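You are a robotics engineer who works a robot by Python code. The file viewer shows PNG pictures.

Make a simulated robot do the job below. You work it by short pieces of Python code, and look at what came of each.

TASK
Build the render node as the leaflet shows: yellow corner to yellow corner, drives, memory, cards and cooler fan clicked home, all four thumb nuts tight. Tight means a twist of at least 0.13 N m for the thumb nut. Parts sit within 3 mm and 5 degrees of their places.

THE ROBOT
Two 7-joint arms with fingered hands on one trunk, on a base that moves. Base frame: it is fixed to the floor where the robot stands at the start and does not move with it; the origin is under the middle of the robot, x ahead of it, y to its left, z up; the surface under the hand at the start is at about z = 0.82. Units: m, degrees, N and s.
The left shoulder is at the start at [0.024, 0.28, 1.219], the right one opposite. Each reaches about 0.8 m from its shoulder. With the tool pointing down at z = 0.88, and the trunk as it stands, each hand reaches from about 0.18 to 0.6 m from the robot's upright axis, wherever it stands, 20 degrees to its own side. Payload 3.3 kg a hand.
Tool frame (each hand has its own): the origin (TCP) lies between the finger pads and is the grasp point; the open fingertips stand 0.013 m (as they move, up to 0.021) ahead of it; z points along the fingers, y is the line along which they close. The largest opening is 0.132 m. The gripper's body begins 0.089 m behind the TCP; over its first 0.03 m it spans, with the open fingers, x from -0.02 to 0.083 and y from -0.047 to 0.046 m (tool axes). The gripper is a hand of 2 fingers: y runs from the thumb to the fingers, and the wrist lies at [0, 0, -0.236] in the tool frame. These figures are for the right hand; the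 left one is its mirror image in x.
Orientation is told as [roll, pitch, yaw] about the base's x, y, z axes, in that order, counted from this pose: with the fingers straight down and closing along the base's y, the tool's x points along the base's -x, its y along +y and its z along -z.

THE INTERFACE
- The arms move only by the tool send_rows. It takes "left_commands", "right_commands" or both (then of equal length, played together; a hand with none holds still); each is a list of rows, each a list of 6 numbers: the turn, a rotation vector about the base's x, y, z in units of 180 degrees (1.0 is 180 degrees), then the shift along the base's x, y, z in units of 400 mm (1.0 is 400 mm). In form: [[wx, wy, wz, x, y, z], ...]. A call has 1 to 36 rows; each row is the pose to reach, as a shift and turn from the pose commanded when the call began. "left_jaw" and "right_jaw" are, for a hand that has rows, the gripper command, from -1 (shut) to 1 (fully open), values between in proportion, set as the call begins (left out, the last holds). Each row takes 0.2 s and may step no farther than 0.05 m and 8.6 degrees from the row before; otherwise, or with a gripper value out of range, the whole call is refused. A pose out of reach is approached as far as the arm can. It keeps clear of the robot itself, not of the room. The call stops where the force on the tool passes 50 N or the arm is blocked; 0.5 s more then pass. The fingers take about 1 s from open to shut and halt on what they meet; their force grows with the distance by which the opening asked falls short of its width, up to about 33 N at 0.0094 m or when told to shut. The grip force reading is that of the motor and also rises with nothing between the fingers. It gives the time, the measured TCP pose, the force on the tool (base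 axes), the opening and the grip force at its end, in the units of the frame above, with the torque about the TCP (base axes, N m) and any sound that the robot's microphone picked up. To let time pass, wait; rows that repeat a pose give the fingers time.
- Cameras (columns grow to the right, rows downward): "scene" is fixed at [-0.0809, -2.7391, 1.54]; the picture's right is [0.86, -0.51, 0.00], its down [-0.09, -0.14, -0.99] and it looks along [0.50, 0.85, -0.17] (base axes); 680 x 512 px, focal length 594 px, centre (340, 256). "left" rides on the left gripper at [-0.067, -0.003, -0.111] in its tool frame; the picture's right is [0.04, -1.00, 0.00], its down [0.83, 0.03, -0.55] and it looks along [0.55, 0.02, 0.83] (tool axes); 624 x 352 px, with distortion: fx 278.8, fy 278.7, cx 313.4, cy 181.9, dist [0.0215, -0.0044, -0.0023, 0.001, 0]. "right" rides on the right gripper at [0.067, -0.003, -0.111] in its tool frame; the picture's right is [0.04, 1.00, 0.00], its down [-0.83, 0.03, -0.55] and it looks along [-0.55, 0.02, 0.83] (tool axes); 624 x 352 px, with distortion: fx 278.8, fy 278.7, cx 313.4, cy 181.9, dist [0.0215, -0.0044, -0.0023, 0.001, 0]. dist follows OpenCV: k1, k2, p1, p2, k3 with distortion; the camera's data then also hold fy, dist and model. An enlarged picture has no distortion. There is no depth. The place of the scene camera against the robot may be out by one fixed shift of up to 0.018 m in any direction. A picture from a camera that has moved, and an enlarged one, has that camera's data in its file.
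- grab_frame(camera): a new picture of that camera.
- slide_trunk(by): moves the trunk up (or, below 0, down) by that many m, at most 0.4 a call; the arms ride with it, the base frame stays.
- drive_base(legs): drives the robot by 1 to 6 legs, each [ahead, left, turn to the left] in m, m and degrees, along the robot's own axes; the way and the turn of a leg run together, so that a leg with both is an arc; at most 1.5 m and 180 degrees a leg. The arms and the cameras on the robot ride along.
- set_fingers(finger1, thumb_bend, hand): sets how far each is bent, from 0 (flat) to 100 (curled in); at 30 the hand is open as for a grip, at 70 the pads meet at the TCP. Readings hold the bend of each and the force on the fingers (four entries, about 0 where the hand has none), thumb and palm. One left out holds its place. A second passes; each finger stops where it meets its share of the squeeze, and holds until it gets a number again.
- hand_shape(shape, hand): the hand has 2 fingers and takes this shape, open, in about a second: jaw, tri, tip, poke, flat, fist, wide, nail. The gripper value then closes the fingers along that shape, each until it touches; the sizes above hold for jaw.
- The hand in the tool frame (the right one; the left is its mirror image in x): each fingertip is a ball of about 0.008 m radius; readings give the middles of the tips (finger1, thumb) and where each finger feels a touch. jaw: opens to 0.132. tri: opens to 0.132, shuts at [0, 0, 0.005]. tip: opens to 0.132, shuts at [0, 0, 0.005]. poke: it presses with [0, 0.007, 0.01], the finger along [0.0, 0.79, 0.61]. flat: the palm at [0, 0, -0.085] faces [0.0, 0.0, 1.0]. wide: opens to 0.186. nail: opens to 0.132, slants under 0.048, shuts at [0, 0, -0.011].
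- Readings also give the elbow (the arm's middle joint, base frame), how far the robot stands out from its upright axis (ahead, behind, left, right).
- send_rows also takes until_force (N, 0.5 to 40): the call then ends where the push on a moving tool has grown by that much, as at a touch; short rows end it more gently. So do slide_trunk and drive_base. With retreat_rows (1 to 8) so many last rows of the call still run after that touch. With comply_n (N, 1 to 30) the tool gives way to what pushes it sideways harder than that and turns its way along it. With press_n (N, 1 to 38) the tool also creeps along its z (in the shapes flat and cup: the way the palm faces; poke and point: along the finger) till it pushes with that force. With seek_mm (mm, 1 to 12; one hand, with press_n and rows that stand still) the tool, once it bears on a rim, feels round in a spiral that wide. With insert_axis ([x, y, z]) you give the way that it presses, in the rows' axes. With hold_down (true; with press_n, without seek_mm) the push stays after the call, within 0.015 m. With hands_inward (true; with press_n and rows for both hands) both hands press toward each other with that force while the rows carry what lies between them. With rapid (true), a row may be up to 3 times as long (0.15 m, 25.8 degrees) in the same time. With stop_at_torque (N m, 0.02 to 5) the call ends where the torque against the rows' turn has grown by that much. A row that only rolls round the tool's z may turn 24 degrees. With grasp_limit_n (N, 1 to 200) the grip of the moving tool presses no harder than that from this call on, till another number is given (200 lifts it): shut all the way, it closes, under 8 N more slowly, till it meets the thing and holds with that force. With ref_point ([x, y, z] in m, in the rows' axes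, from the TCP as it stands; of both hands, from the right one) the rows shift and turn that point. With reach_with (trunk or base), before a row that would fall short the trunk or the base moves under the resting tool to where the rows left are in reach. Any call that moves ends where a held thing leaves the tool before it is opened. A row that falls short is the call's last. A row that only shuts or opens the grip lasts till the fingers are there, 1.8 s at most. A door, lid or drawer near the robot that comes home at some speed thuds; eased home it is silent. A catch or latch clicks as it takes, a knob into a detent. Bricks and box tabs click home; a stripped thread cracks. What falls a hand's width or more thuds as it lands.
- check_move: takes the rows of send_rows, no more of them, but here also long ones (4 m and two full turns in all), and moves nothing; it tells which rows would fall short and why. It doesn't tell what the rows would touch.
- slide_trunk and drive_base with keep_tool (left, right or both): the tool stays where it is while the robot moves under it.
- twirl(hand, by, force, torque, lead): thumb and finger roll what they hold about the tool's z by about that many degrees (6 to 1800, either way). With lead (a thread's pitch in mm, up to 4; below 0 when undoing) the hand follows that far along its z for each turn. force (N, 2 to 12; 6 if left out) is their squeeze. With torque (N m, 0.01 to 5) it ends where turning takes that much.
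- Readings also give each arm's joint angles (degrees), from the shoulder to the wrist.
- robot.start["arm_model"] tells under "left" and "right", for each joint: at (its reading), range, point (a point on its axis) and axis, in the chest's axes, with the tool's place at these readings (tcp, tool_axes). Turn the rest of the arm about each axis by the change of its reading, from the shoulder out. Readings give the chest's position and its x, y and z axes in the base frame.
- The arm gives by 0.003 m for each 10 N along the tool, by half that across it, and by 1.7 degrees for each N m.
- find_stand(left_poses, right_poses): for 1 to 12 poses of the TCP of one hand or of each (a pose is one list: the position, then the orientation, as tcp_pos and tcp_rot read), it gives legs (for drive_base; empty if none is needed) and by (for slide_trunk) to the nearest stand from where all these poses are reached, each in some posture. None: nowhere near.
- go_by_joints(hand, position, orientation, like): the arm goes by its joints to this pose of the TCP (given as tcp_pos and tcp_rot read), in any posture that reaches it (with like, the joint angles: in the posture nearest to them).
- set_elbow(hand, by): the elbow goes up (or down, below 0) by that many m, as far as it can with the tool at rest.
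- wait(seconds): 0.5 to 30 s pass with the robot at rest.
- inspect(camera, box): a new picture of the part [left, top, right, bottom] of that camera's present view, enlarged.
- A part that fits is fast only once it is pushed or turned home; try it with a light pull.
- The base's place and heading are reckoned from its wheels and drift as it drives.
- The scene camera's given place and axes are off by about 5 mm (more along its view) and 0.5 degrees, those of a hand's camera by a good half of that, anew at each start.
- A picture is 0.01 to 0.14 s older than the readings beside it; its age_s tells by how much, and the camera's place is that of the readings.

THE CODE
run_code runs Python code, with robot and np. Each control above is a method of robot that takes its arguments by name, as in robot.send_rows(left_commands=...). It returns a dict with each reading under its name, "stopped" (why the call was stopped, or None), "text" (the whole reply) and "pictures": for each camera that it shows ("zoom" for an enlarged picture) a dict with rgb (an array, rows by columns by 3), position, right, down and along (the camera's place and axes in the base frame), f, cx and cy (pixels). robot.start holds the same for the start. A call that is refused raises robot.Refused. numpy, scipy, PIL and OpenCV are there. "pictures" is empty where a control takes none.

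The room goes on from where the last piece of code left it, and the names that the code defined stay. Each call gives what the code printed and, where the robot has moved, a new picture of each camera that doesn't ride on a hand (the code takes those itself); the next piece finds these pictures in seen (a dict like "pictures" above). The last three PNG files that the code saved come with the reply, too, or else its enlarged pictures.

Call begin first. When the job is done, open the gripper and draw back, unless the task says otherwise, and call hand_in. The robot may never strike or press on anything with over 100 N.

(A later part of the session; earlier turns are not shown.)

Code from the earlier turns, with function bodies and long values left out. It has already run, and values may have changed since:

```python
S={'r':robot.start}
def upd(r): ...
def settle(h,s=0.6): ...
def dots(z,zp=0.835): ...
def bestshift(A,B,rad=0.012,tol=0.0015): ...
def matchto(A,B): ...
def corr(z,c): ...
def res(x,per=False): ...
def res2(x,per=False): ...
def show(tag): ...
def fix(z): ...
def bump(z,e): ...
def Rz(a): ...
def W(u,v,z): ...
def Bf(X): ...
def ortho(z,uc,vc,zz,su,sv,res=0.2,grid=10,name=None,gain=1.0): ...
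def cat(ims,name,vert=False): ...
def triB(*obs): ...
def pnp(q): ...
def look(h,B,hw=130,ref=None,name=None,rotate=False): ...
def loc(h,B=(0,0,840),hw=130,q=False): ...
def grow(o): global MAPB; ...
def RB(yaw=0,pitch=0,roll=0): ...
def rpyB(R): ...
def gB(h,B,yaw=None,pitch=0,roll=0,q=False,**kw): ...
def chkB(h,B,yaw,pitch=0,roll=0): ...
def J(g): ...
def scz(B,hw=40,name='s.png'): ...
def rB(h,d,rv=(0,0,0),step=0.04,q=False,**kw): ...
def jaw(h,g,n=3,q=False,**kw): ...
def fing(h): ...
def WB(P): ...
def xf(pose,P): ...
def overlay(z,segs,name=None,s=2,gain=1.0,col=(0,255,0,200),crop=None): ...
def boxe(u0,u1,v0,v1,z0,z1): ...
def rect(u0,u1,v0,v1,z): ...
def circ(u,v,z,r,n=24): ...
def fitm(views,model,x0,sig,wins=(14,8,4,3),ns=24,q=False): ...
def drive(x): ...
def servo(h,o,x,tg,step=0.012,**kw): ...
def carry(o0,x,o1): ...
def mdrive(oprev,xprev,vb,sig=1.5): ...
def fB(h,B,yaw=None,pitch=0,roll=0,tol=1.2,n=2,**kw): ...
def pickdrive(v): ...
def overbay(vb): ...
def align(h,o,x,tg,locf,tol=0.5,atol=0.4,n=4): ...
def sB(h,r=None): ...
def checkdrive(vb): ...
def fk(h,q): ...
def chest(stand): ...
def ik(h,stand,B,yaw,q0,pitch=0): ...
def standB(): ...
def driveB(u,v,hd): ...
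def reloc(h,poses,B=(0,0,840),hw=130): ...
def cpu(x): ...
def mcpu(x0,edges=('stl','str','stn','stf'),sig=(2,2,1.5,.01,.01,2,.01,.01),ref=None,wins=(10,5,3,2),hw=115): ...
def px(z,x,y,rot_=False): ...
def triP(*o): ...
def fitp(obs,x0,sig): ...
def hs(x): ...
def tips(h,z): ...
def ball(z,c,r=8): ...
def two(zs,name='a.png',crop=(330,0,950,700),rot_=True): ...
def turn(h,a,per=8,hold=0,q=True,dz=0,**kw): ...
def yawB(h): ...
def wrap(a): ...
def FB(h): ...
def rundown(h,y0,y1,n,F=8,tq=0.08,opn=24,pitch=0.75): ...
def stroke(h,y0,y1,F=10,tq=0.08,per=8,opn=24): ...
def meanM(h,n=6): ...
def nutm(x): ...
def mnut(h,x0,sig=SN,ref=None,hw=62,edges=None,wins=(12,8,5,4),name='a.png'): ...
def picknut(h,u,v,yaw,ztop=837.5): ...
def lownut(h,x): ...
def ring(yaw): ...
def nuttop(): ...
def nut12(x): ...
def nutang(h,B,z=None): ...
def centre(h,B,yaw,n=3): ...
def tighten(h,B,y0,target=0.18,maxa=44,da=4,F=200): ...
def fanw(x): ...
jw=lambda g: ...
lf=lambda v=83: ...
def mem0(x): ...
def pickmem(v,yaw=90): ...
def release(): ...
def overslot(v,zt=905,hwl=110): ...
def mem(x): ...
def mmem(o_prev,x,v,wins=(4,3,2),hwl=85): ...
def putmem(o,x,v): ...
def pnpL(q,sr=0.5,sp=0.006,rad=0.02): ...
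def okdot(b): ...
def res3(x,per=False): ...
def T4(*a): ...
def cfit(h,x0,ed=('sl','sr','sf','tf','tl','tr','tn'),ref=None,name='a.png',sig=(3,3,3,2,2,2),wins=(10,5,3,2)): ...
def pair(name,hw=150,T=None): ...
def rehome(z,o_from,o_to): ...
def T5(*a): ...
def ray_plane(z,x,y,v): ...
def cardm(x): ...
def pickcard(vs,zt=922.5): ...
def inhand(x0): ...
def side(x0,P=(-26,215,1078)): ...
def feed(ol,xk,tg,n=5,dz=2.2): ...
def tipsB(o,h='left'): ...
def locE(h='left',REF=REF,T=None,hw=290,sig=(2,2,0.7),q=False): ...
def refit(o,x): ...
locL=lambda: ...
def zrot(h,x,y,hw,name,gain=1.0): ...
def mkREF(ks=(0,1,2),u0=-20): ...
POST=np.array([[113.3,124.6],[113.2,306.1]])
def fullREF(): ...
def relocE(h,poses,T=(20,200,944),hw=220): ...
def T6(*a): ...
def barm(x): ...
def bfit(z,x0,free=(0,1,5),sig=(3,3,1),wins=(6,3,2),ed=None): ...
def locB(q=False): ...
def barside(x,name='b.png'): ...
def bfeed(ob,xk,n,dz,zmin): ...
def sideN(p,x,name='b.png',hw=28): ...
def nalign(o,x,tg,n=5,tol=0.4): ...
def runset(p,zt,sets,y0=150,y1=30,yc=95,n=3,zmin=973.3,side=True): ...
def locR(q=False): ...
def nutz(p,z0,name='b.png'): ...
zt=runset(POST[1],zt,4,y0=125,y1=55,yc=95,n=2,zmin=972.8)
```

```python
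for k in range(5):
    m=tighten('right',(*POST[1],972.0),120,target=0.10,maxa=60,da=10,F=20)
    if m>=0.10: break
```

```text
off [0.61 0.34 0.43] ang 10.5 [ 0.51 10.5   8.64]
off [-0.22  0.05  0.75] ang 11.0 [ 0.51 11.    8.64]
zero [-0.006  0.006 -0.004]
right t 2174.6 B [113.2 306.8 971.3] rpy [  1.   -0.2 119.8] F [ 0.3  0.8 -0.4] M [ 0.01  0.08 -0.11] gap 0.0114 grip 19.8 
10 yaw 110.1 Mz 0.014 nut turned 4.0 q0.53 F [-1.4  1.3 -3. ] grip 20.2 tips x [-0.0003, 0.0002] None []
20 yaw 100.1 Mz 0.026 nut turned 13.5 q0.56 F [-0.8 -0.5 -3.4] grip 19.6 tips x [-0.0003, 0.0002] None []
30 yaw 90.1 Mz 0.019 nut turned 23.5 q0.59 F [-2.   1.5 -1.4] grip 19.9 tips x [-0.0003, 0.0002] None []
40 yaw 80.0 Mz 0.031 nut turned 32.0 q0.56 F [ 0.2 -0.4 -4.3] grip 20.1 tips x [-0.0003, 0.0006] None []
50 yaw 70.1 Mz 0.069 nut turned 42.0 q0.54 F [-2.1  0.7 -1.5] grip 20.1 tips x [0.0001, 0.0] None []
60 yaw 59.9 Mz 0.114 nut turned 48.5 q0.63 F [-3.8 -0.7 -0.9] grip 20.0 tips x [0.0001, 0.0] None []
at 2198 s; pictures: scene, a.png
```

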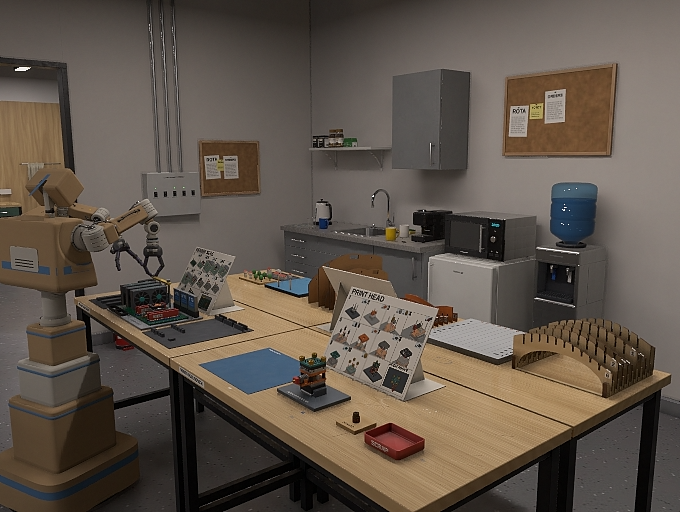

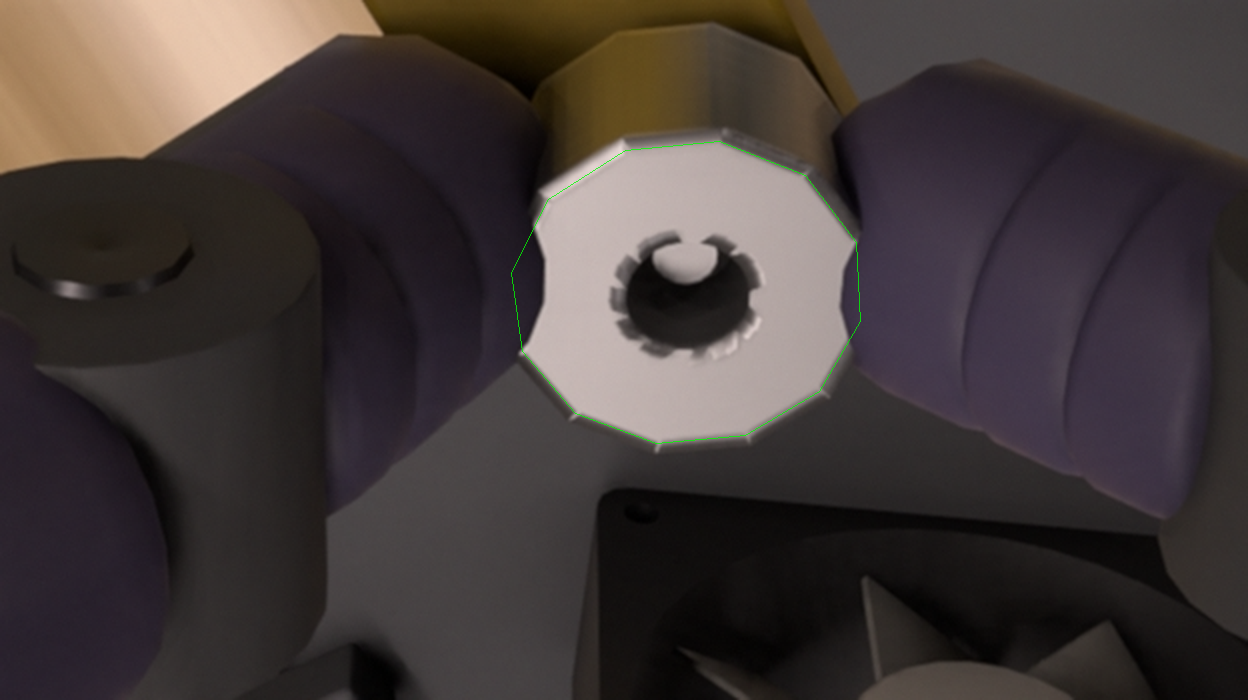

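```python
jaw('right',25,2,q=True); fB('right',(*POST[1],972.8),100,tol=1.0)
m=tighten('right',(*POST[1],972.3),115,target=0.22,maxa=44,da=4)
```

```text
right t 2203.2 B [111.9 306.9 973.3] rpy [ -0.4   0.  100. ] F [ 0.3 -0.8  0.6] M [-0.01  0.   -0.03] gap 0.0246 grip 0.1 
off [ 0.63 -0.28 -0.35] ang 23.0 [ 0.57 23.    8.2 ]
off [-0.52  0.38 -1.4 ] ang 22.5 [ 0.57 22.5   8.24]
off [0.13 0.12 0.28] ang 23.0 [ 0.58 23.    8.2 ]
zero [ 0.     0.004 -0.004]
right t 2213.0 B [113.7 306.9 972. ] rpy [  0.2   0.  114.5] F [1.  0.3 0. ] M [ 0.    0.11 -0.1 ] gap 0.0116 grip 32.9 
4 yaw 111.0 Mz 0.021 nut turned -1.0 q0.57 F [ 2.2  1.2 -0.2] grip 32.9 tips x [0.0003, -0.0002] None []
8 yaw 107.2 Mz 0.061 nut turned 1.0 q0.54 F [1.8 3.8 0.1] grip 33.2 tips x [0.0003, -0.0002] None []
12 yaw 103.0 Mz 0.064 nut turned 6.0 q0.55 F [-0.6  2.4  0.3] grip 33.1 tips x [0.0003, -0.0002] None []
16 yaw 98.8 Mz 0.084 nut turned 11.0 q0.56 F [2.2 0.2 0.1] grip 32.7 tips x [0.0003, -0.0002] None []
20 yaw 95.0 Mz 0.054 nut turned 14.0 q0.56 F [-0.3  1.8 -0.1] grip 33.1 tips x [0.0003, -0.001] None []
24 yaw 90.8 Mz 0.094 nut turned 17.5 q0.59 F [-1.5  1.3 -0.2] grip 33.2 tips x [0.0003, -0.0009] None []
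28 yaw 87.2 Mz 0.081 nut turned 20.5 q0.60 F [-0.8  1.8 -0. ] grip 33.4 tips x [0.0003, 0.0001] None []
32 yaw 83.0 Mz 0.086 nut turned 25.0 q0.57 F [0.8 0.9 0.3] grip 33.3 tips x [0.0003, 0.0001] None []
36 yaw 79.3 Mz 0.076 nut turned 28.0 q0.59 F [-1.4  1.8  0. ] grip 33.3 tips x [0.0003, 0.0001] None []
40 yaw 75.0 Mz 0.101 nut turned 31.5 q0.56 F [-1.9  1.5 -0.3] grip 33.7 tips x [0.0003, 0.0] None []
44 yaw 71.1 Mz 0.096 nut turned 32.5 q0.59 F [-1.6  1.  -0.5] grip 33.2 tips x [0.0003, -0.0004] None []
at 2243 s; pictures: scene, a.png
```

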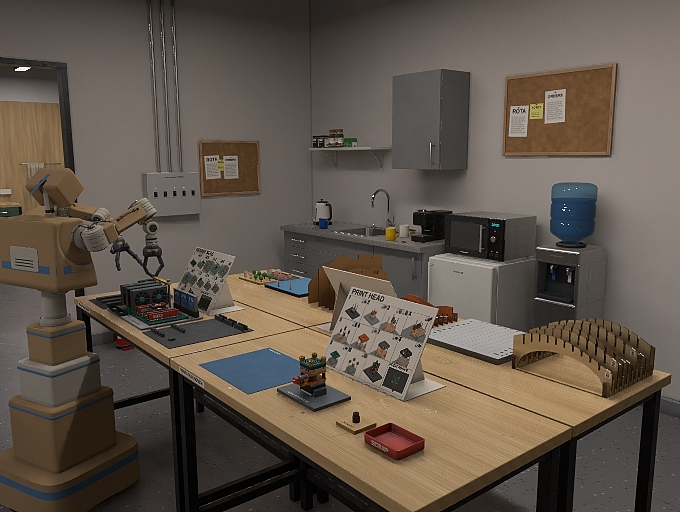

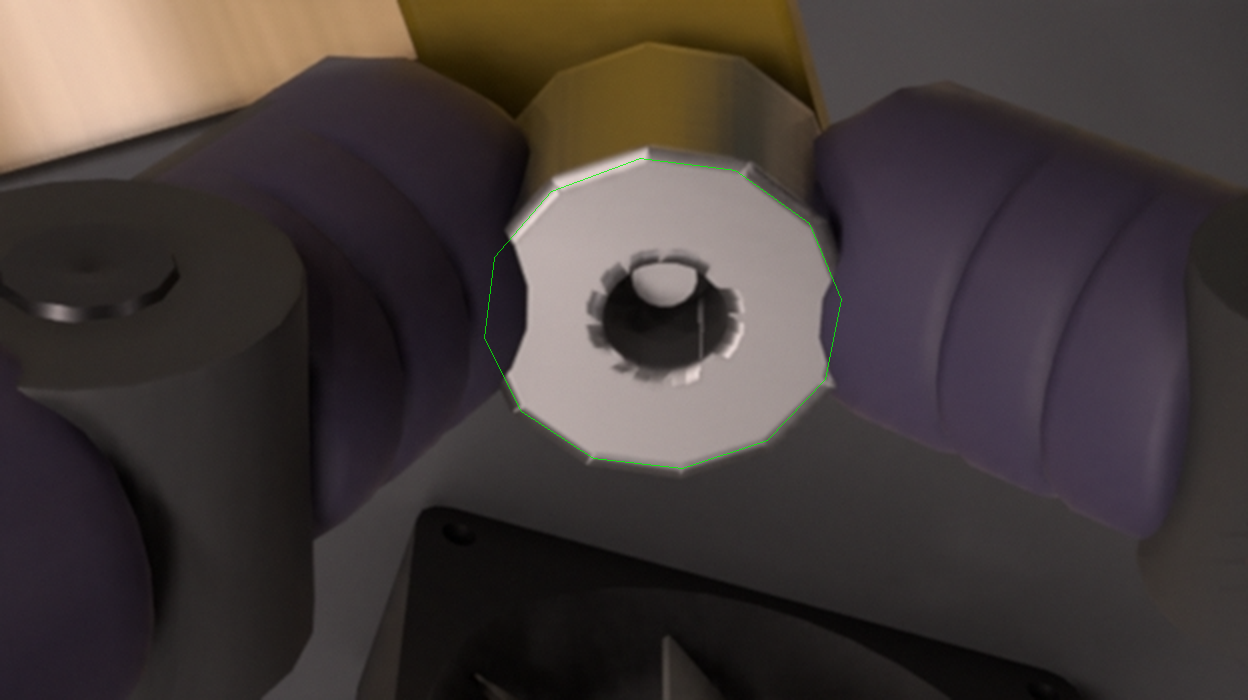

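```python
for k in range(4):
    m=tighten('right',(*POST[1],972.2),115,target=0.225,maxa=45,da=5)
    if m>=0.215: break
```

```text
off [ 0.53  0.75 -0.69] ang 19.5 [ 0.57 19.5   8.2 ]
off [-0.2  -0.55 -0.27] ang 20.0 [ 0.5  20.    8.44]
zero [-0.001  0.003 -0.015]
right t 2253.2 B [113.3 307.4 971.3] rpy [  0.    0.1 114.7] F [ 1.4 -0.2  0.5] M [-0.    0.04  0.05] gap 0.0144 grip 32.6 
5 yaw 110.2 Mz 0.125 nut turned 4.5 q0.49 F [-0.3  1.5 -0. ] grip 33.0 tips x [-0.0004, 0.0] None []
10 yaw 105.1 Mz 0.128 nut turned 7.5 q0.55 F [-0.4 -1.8 -0.5] grip 33.0 tips x [-0.0004, 0.0] None []
15 yaw 100.1 Mz 0.138 nut turned 13.5 q0.54 F [ 2.2 -0.2  0. ] grip 32.8 tips x [-0.0004, 0.0] None []
20 yaw 94.9 Mz 0.160 nut turned 18.5 q0.56 F [ 3.   0.2 -0. ] grip 32.5 tips x [-0.0004, 0.0] None []
25 yaw 90.0 Mz 0.158 nut turned 21.5 q0.57 F [ 1.9  0.7 -0.5] grip 33.4 tips x [-0.0004, 0.0] None []
30 yaw 85.1 Mz 0.150 nut turned 26.5 q0.61 F [1.3 0.7 0.1] grip 33.5 tips x [-0.0004, 0.0] None []
35 yaw 80.1 Mz 0.150 nut turned 30.5 q0.59 F [-0.7 -2.  -0.1] grip 32.7 tips x [-0.0004, 0.0] None []
40 yaw 75.3 Mz 0.193 nut turned 34.5 q0.56 F [-0.5 -2.4 -0.1] grip 33.4 tips x [-0.0004, 0.0] None []
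45 yaw 70.1 Mz 0.193 nut turned 39.5 q0.56 F [-2.  -1.6 -0.3] grip 33.3 tips x [-0.0004, 0.0] None []
off [-0.65 -0.44  0.06] ang 9.5 [0.5  9.5  8.56]
off [-0.61 -0.39  0.06] ang 10.5 [ 0.52 10.5   8.52]
off [-0.01 -0.48  0.36] ang 9.5 [0.49 9.5  8.56]
zero [-0.004 -0.012 -0.009]
right t 2290.9 B [112.7 306.7 971.1] rpy [ -0.1   0.1 114.7] F [2.5 0.7 0.3] M [0.   0.09 0.03] gap 0.0135 grip 33.2 
5 yaw 110.3 Mz 0.159 nut turned 3.5 q0.51 F [ 3.2  2.6 -0.1] grip 33.1 tips x [0.0004, 0.0002] None []
10 yaw 105.2 Mz 0.202 nut turned 8.0 q0.55 F [1.9 3.2 0.4] grip 33.6 tips x [-0.0004, 0.0002] None []
15 yaw 100.2 Mz 0.186 nut turned 10.5 q0.54 F [ 2.9  3.9 -0.2] grip 32.8 tips x [-0.0004, 0.0002] None []
20 yaw 95.2 Mz 0.207 nut turned 17.0 q0.57 F [ 3.5  3.7 -0.1] grip 32.9 tips x [0.0005, 0.0002] None []
25 yaw 90.3 Mz 0.216 nut turned 21.0 q0.59 F [ 3.6  3.1 -0.1] grip 33.2 tips x [0.0005, 0.0002] None []
30 yaw 85.4 Mz 0.227 nut turned 25.0 q0.59 F [ 2.8  4.1 -0. ] grip 33.1 tips x [0.0005, 0.0002] None []
at 2321 s; pictures: scene, a.png
```

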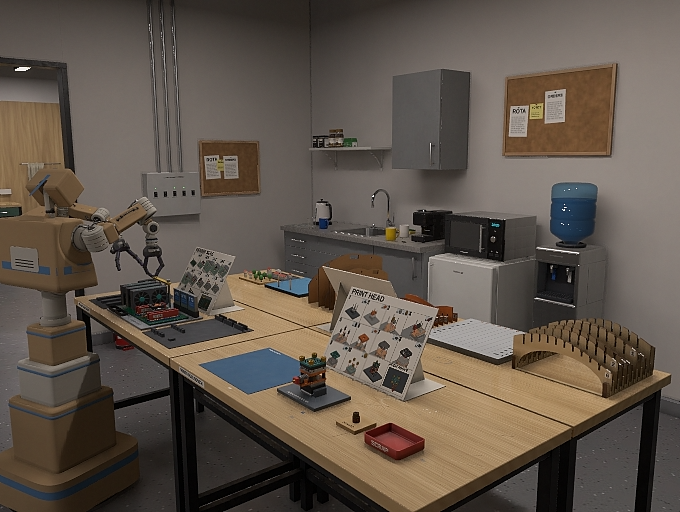

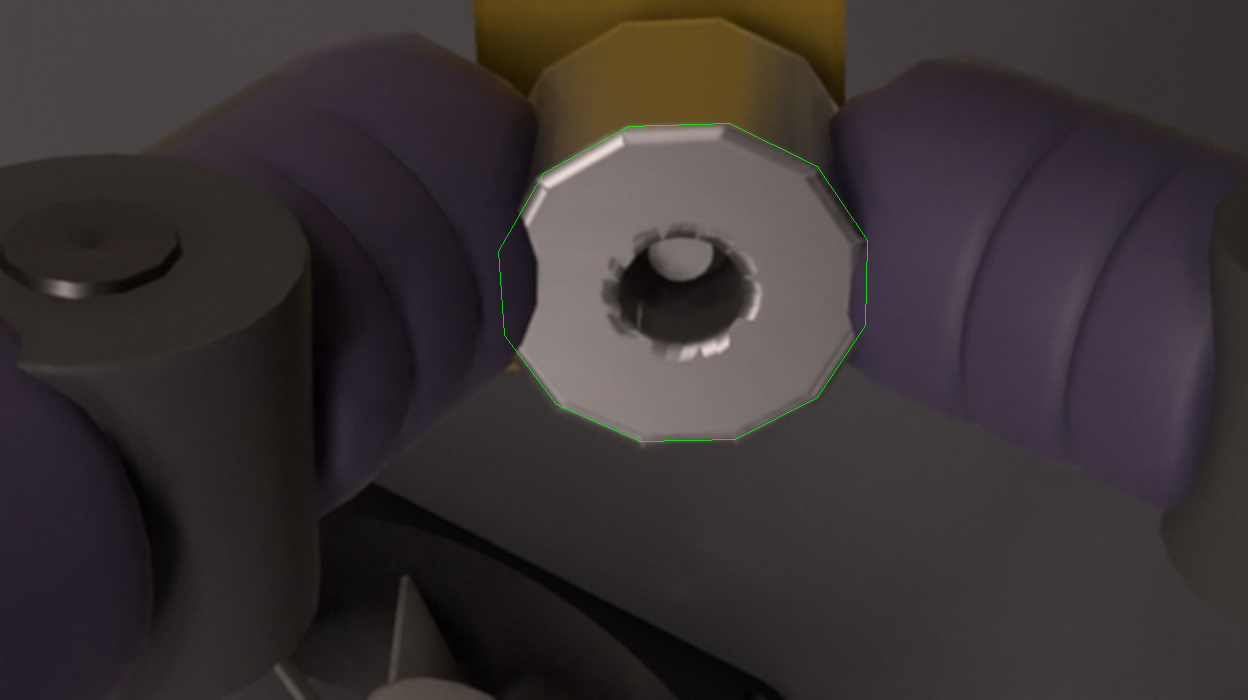

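```python
jaw('right',28,3,q=True); rB('right',(0,0,32),step=0.008,until_force=4); settle('right'); nutz(POST[1],972.3)
gB('right',(*POST[0],1003),100,q=True); fB('right',(*POST[0],992),100); settle('right')
ph,x,z,b=nutang('right',(*POST[0],972.0)); print(ph,x.round(2),b)
d=np.r_[x[:2],973.5]-Bf(z['tcp']); rB('right',d,step=0.003,until_force=3)
m=tighten('right',(*POST[0],972.0),108,target=0.19,maxa=24,da=2)
```

```text
right t 2324.5 B [ 111.3  307.4 1004.7] rpy [-0.4  0.3 85. ] F [ 0.2 -0.3  0.2] M [-0.02 -0.03 -0.01] gap 0.0278 grip 0.0 
nut top [  1.81 971.51]
right t 2329.1 B [114.6 124.8 991. ] rpy [  0.   -0.1 100. ] F [-0.6  0.3  0.4] M [ 0.    0.01 -0.02] gap 0.0278 grip 0.0 
21.0 [113.87 125.03 972.     0.    -0.    -0.     8.5 ] (np.float32(0.4931055), np.float64(21.0), np.float64(8.440000000000001))
right t 2331.3 B [113.8 123.8 972.4] rpy [  0.    0.2 100.1] F [0.1 0.1 0.1] M [-0.03  0.02 -0.02] gap 0.0278 grip 0.0 
off [-0.44  0.71 -0.31] ang 20.0 [ 0.49 20.    8.48]
off [-0.35  0.76 -0.31] ang 20.0 [ 0.48 20.    8.44]
off [ 0.4   0.18 -0.04] ang 21.0 [ 0.49 21.    8.4 ]
zero [0.006 0.004 0.   ]
right t 2340.9 B [111.8 125.7 971.7] rpy [ -0.1  -0.1 107.7] F [ 2.   0.8 -0.1] M [-0.    0.06 -0.04] gap 0.013 grip 32.7 
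2 yaw 106.1 Mz 0.005 nut turned 1.0 q0.53 F [ 2.4  0.4 -0.1] grip 33.3 tips x [-0.0006, 0.0006] None []
4 yaw 104.1 Mz 0.062 nut turned -0.5 q0.46 F [2.8 0.8 0.1] grip 33.2 tips x [-0.0006, 0.0006] None []
6 yaw 102.3 Mz 0.095 nut turned 1.0 q0.51 F [3.1 0.3 0.3] grip 32.8 tips x [-0.0006, 0.0006] None []
8 yaw 100.3 Mz 0.140 nut turned 0.0 q0.51 F [ 2.1 -0.6  0.2] grip 33.0 tips x [-0.0006, 0.0001] None []
10 yaw 98.3 Mz 0.145 nut turned 2.5 q0.57 F [-0.7 -2.6 -0.2] grip 33.4 tips x [-0.0006, 0.0003] None []
12 yaw 96.2 Mz 0.202 nut turned 2.0 q0.54 F [-0.2 -2.7  0.2] grip 33.4 tips x [-0.0006, 0.0003] None []
at 2360 s; pictures: scene, b.png, a.png
```

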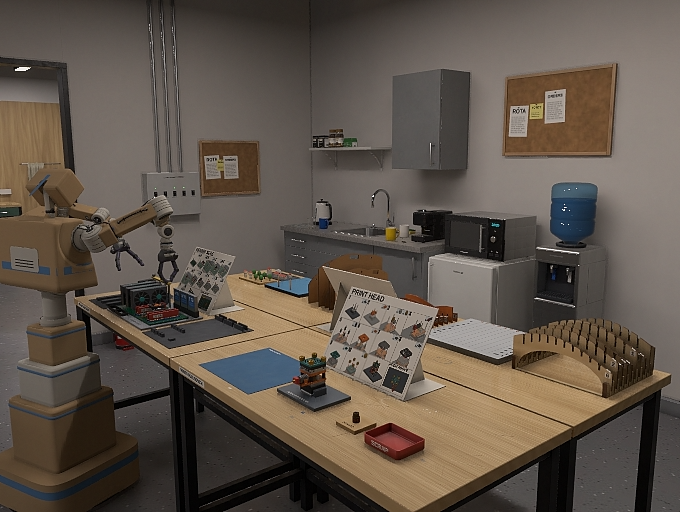

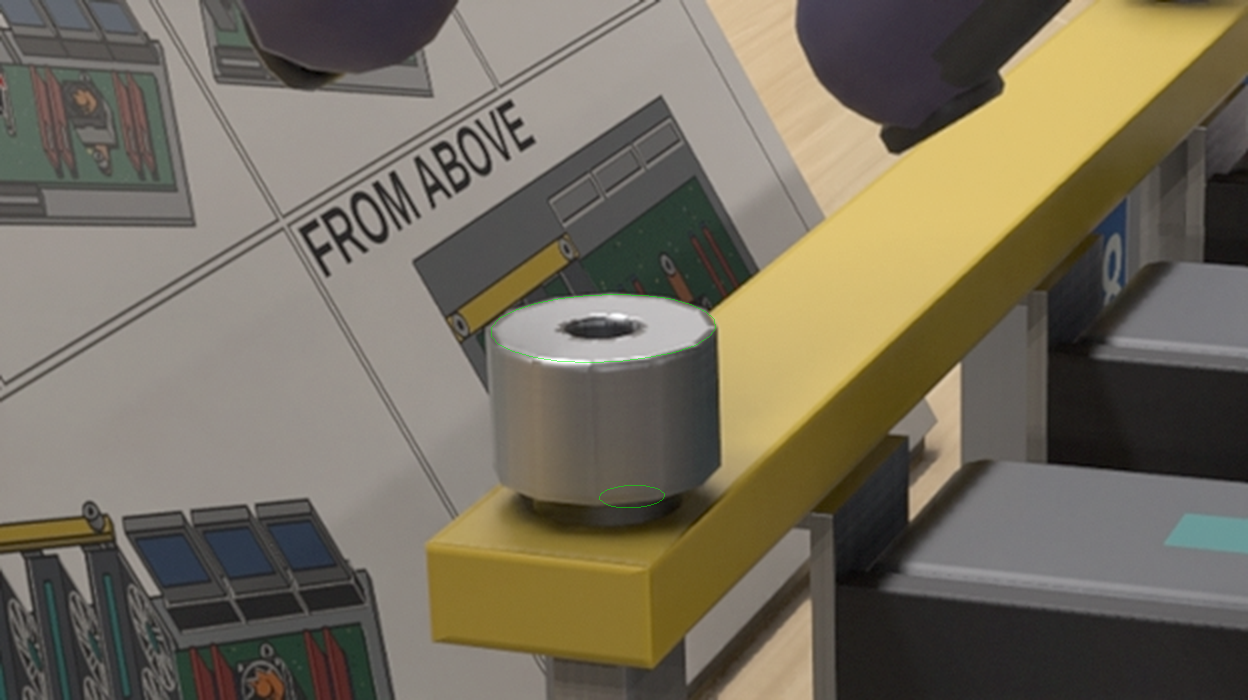

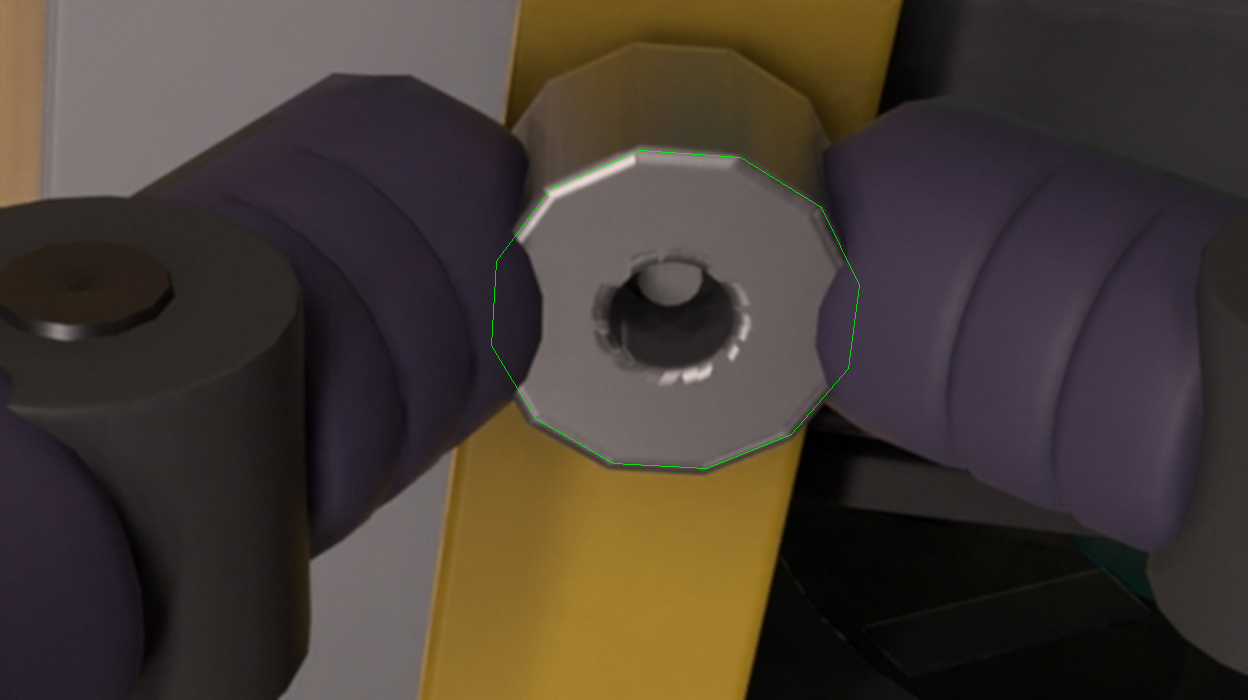

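```python
jaw('right',28,3,q=True); rB('right',(0,0,35),step=0.008,until_force=4)
gB('right',(0,110,1080),40,q=True); upd(robot.hand_shape(shape='jaw',hand='right'))
gB('left',(-60,480,1100),170,0,q=True)
q0=np.array(S['r']['left_joint angles'])
for st_ in [(-380,200,-15,0),(-400,200,-15,0),(-420,180,-15,0),(-420,220,-20,0),(-400,160,-10,0),(-437,147,-7,0),(-440,200,-20,0)]:
    out=[]
    for B_,y_ in [((146,515,895),104),((146,515,1000),104),((143,439,895),144),((143,439,1000),144),((-103,260,905),180),((-103,260,1000),180),((-103,167,905),90),((-103,167,1010),90)]:
        q_,e_,m_=ik('left',st_,B_,y_,q0); out.append('%.1f/%.0f'%(e_,m_))
    print(st_,out)
```

```text
right t 2363.5 B [ 112.5  125.  1006.5] rpy [ 0.2 -0.2 95.9] F [ 0.   0.3 -1.1] M [ 0.01 -0.02  0.01] gap 0.0273 grip 0.1 
(-380, 200, -15, 0) ['0.0/17', '0.0/8', '0.0/19', '0.0/13', '0.0/14', '0.0/11', '0.0/16', '0.0/20']
(-400, 200, -15, 0) ['0.0/17', '0.0/8', '0.0/18', '0.0/12', '0.0/17', '0.0/15', '0.0/18', '0.0/21']
(-420, 180, -15, 0) ['0.0/16', '0.0/7', '0.0/17', '0.0/11', '0.0/18', '0.0/15', '0.0/22', '0.0/25']
(-420, 220, -20, 0) ['0.0/16', '0.0/7', '0.0/18', '0.0/11', '0.0/19', '0.0/16', '0.0/20', '0.0/23']
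(-400, 160, -10, 0) ['0.0/16', '0.0/8', '0.0/18', '0.0/12', '0.0/16', '0.0/14', '0.0/20', '0.0/23']
(-437, 147, -7, 0) ['0.2/-13', '0.1/-21', '0.1/-3', '0.1/-12', '0.0/25', '0.0/24', '0.0/21', '0.0/23']
(-440, 200, -20, 0) ['0.0/15', '0.0/5', '0.0/17', '0.0/9', '0.0/19', '0.0/16', '0.0/25', '0.0/25']
at 2370 s; pictures: scene
```

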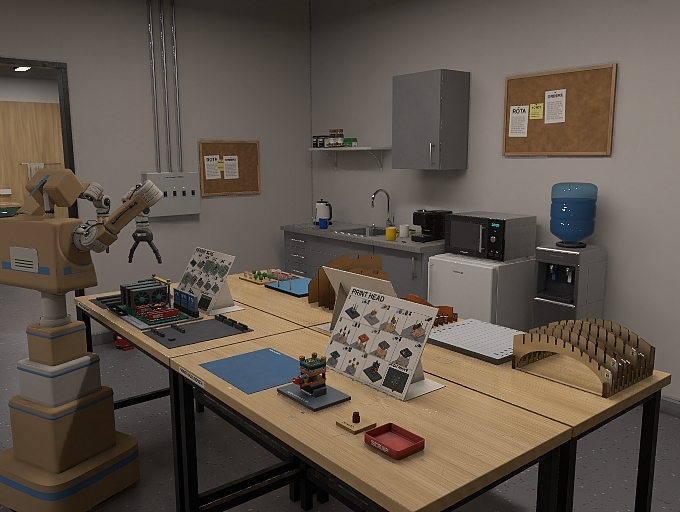

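```python
driveB(-425,185,-16)
gB('left',(-20,230,1060),180,q=True)
relocE('left',[((-10,230,1030),180),((20,290,1030),120),((0,200,1020),170)])
KV=[]
for P,yaw,T in [((-110,215,1000),180,(-80,215,880)),((-105,290,985),100,(-80,215,880)),((-130,260,990),150,(-80,215,880))]:
    gB('left',P,yaw); settle('left'); o=locE('left',{k:v for k,v in fullREF().items() if k[0] in 'lrn'},(-50,215,900),260,sig=(2,2,.3)); KV.append(o); KV[-1]['zoom']=look('left',(-103,215,840),150,ref=o)
cat([ortho(o['zoom'],-103,215,844,70,220,0.2,5,gain=1.7).rotate(90,expand=True) for o in KV],'a.png')
```

```text
stand [-420.5  184.3  -16.2] None
[ 0.9  -1.15 -0.81 -0.1 ]
[-0.43 -2.02 -0.19 -0.18]
[ 1.46 -1.43 -0.38 -0.1 ]
{'o': array([ 0.5565, -0.0485,  0.    ]), 'psi': 7.646006699770275}
left t 2382.4 B [-111.2  214.4  996. ] rpy [   0.     0.1 -179.9] F [ 0.2 -0.2  0.2] M [ 0.02 -0.03  0.01] gap 0.1315 grip 0.1 
locE [-0.04 -0.21  0.28] [-111.12  214.22  996.88] [  -0.07   -0.13 -179.94]
left t 2385.8 B [-103.4  288.1  987. ] rpy [  0.1  -0.2 100.1] F [-0.4 -0.3 -0.3] M [ 0.01  0.02 -0.01] gap 0.1315 grip 0.1 
locE [0.04 0.48 0.76] [-103.39  288.63  987.94] [  0.02  -0.15 100.12]
left t 2388.2 B [-129.6  260.2  991.2] rpy [ -0.2  -0.  150.3] F [-0.8 -1.  -0.3] M [-0.01  0.   -0.02] gap 0.1315 grip 0.0 
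locE [ 0.68 -0.8  -0.14] [-129.91  261.32  990.89] [ -0.23  -0.08 150.16]
at 2389 s; pictures: scene, r.png, a.png
```

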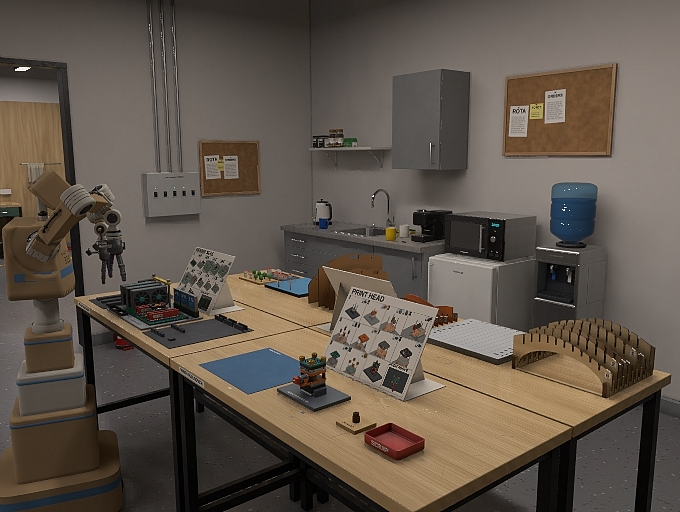

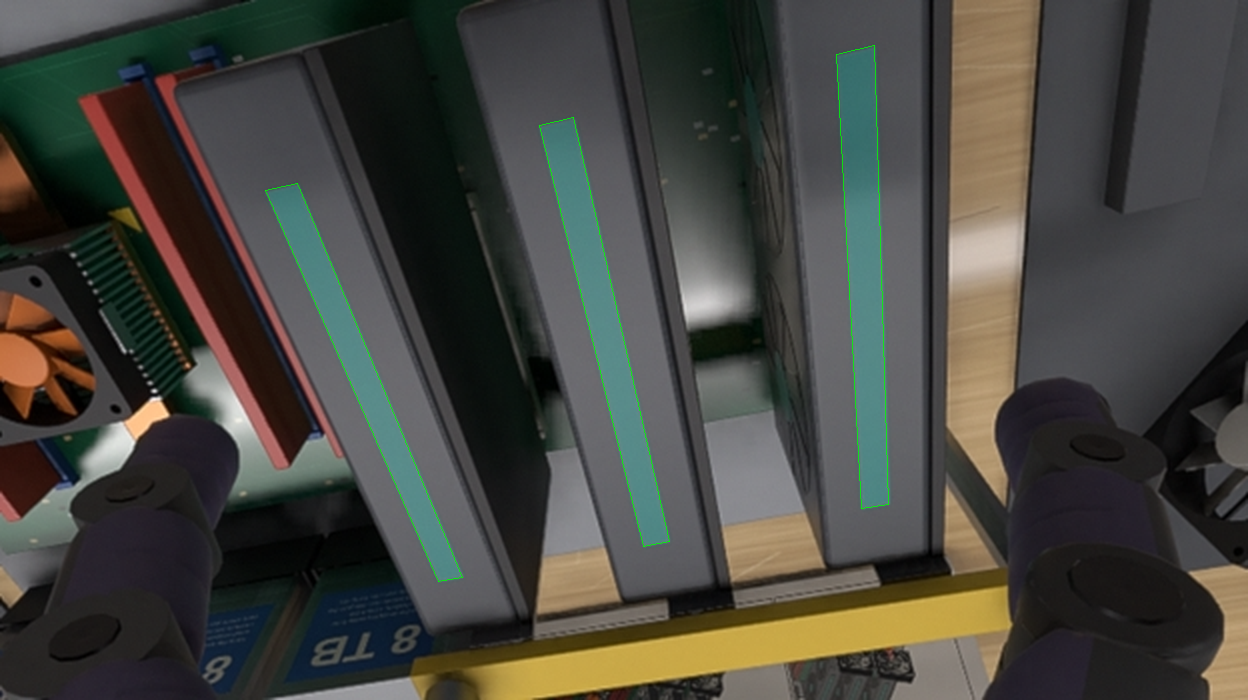

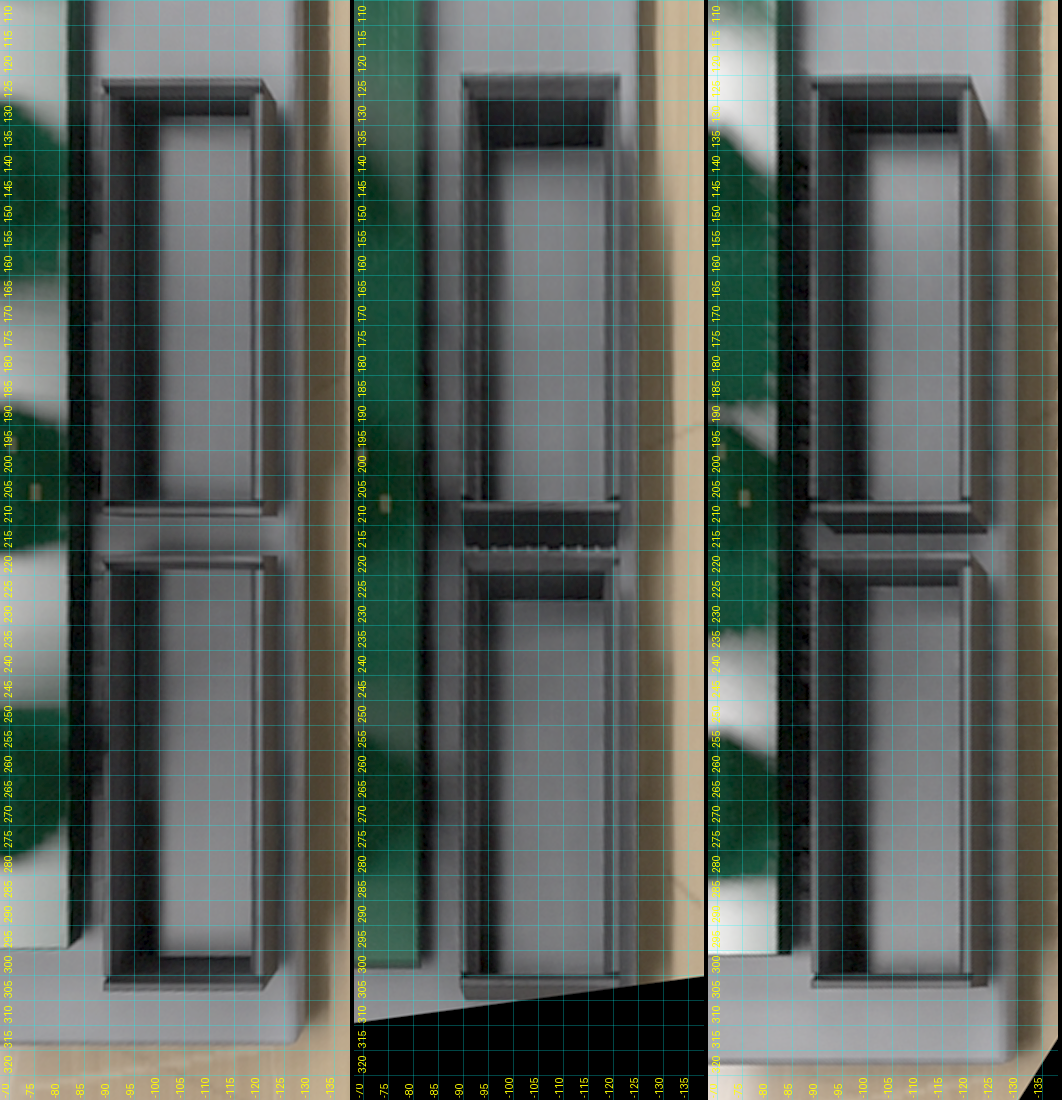

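```python
PK=np.array([[-105.0,164.3],[-105.0,259.4]])
gB('left',(0,420,1030),150,q=True)
FV=[]
for P,yaw,T in [((130,480,970),180,(147,478,880)),((146,515,965),104,(147,490,880)),((143,440,965),144,(145,460,880))]:
    gB('left',P,yaw); settle('left'); FV.append(look('left',T,200))
def fanm(x,w=40,t=12.5,h=80):
    e=boxe(-t,t,-w,w,-h,0); e['tn']=[(-t,-w+3,0),(-t,w-3,0)]; e['tf']=[(t,-w+3,0),(t,w-3,0)]
    return {k:xf(x,v) for k,v in e.items()}
cat([ortho(z,147,478,904.3,110,160,0.3,10,gain=1.6) for z in FV],'a.png')
xA=np.array([143.5,438.5,904.3,0,0,54.3]); xB=np.array([146.5,514.5,904.3,0,0,-76])
overlay(FV[1],list(fanm(xA).values())+list(fanm(xB).values()),'b.png',gain=1.6); overlay(FV[2],list(fanm(xA).values())+list(fanm(xB).values()),'c.png',gain=1.6)
```

```text
left t 2392.4 B [131.3 478.3 967.7] rpy [  0.3   0.  180. ] F [0.6 0.4 0.2] M [-0.02 -0.02  0.  ] gap 0.1315 grip 0.0 
left t 2395.5 B [146.2 517.7 965.8] rpy [ -0.   -0.2 104.2] F [-0.6  0.3  0.2] M [ 0.01 -0.02  0.02] gap 0.1315 grip 0.1 
left t 2397.8 B [142.  439.5 964.5] rpy [ -0.1   0.  143.9] F [-0.4 -1.7 -0.6] M [ 0.02  0.01 -0.01] gap 0.1315 grip 0.0
at 2398 s; pictures: scene, a.png, b.png, c.png
```

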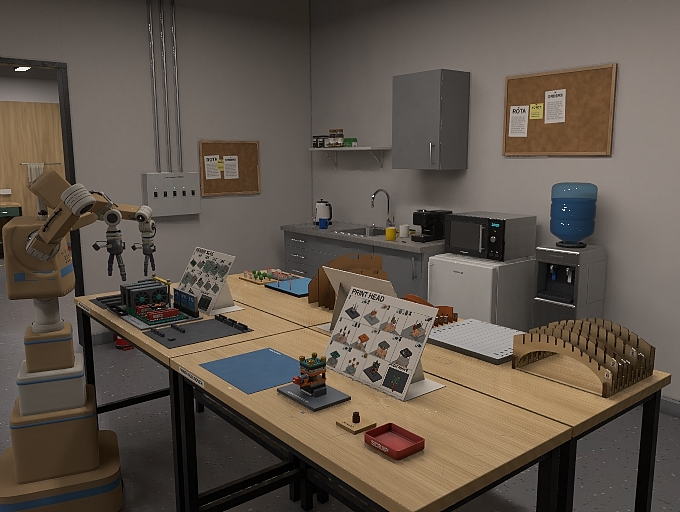

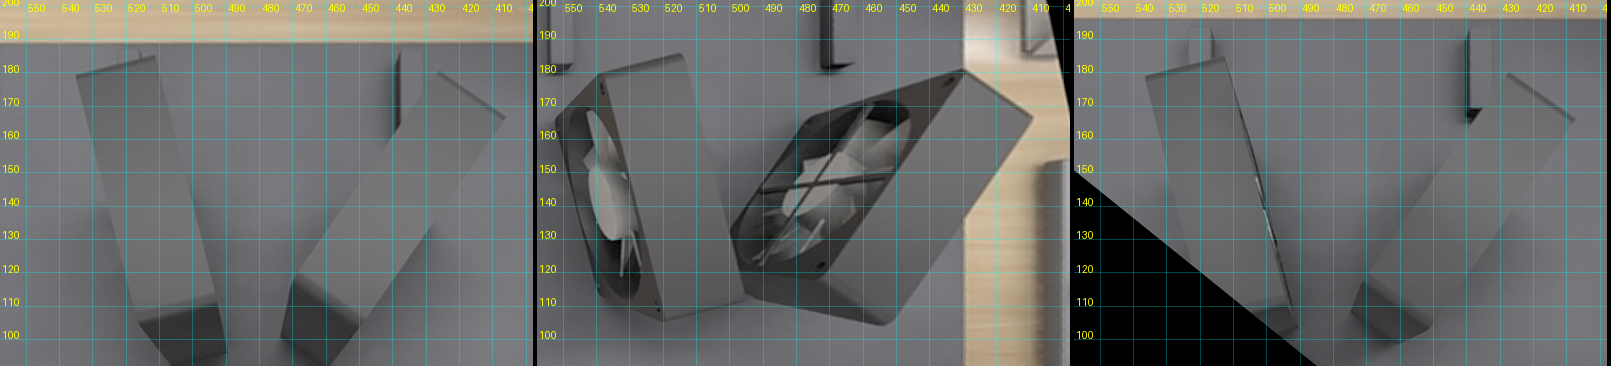

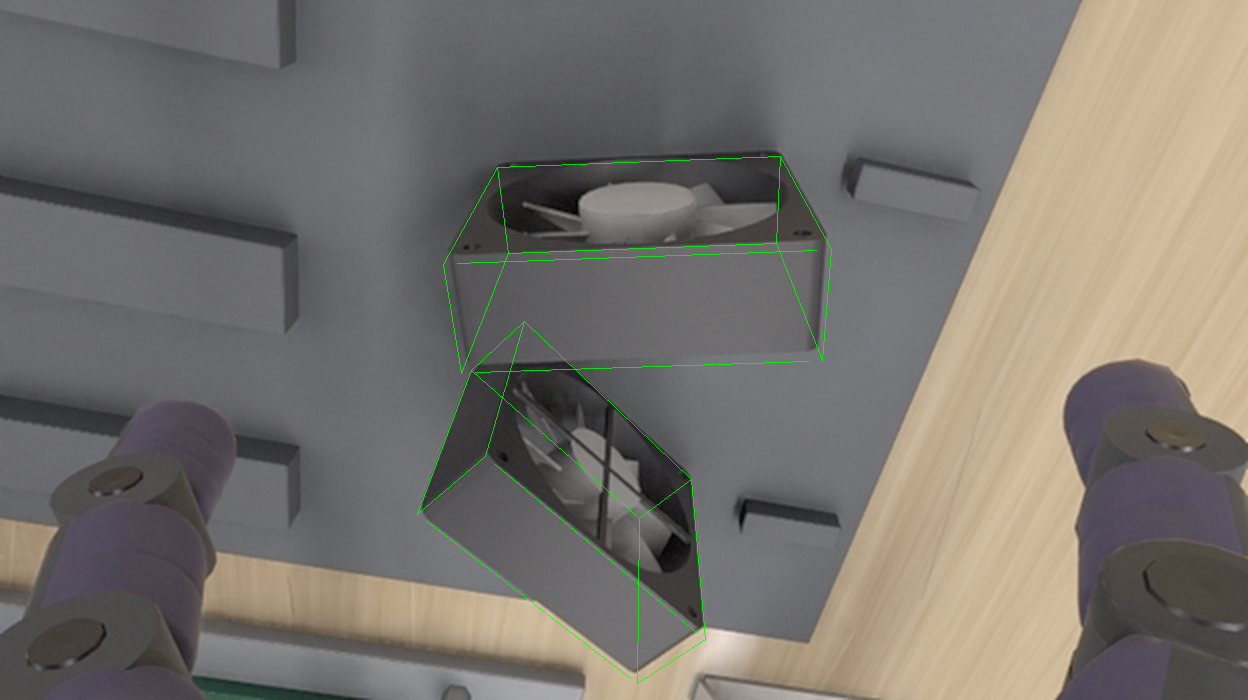

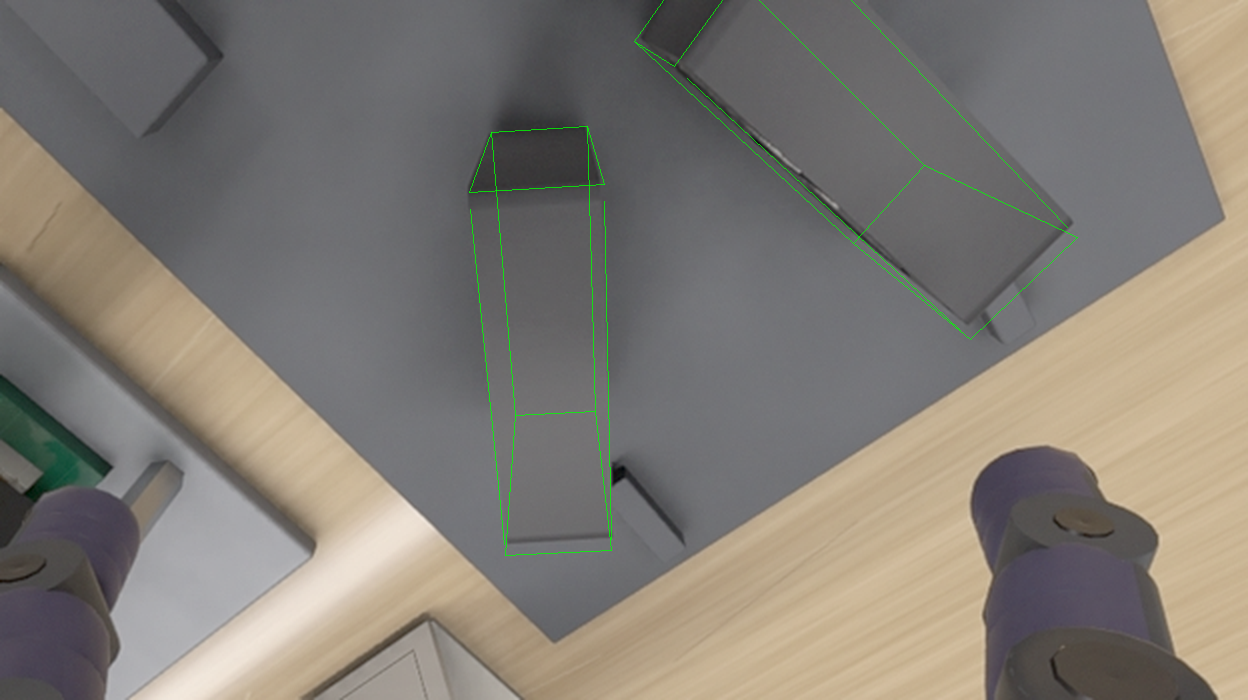

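```python
def fanm(x,w=40,t=12.5,h=80):
    e={}
    for n,u in (('n',-t),('f',t)):
        e['t'+n]=[(u,-w+5,0),(u,w-5,0)]; e['b'+n]=[(u,-w+5,-h),(u,w-5,-h)]
        for m,v in (('r',-w),('l',w)): e['v'+n+m]=[(u,v,-5),(u,v,-h+5)]
    return {k:xf(x,v) for k,v in e.items()}
def ffit(views,x0,free=(0,1,5),sig=(2,2,1),wins=(6,4,2),q=False):
    x0=np.array(x0,float)
    def ex(y): x=x0.copy(); x[list(free)]=y; return x
    y=fitm(views,lambda y:fanm(ex(y)),x0[list(free)],sig,wins=wins,ns=12,q=q); return ex(y)
xB=ffit([(FV[1],['tn','tf','vnl','vnr','bn']),(FV[0],['tn','tf'])],xB+[-0.5,1.5,0,0,0,0],free=(0,1,5))
xA=ffit([(FV[1],['tn','tf','vfl','vfr','bf']),(FV[2],['tn','tf','vnl','vfl'])],xA+[-0.5,0.5,0,0,0,0],free=(0,1,5))
fB('left',(xB[0],xB[1],935),180+xB[5],jaw=J(97),step=0.03); settle('left')
z1=look('left',(xB[0],xB[1],880),200); xB1=ffit([(z1,['tn','tf','vnl','vnr','bn'])],xB); overlay(z1,list(fanm(xB1).values()),'a.png',gain=1.6)
```

```text
fit [145.69 516.29 -75.65] tn:12/0.2 tf:11/0.5 vnl:12/0.3 vnr:12/-1.0 bn:12/-0.3
fit [143.12 438.88  55.33] tn:12/-1.2 tf:12/-1.2 vfl:8/-0.3 vfr:12/0.5 bf:10/-0.2 tn:7/0.3 tf:8/0.5 vnl:12/-0.0 vfl:12/0.3
left t 2401.0 B [145.  514.3 935.8] rpy [  0.   -0.2 104.5] F [ 0.7 -0.1 -0.4] M [-0.04 -0.    0.  ] gap 0.0974 grip 0.0 
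fit [145.38 515.2  -75.7 ] tn:12/0.3 tf:12/0.5 vnl:12/0.4 vnr:11/-0.7 bn:12/-0.5
at 2402 s; pictures: scene, a.png
```

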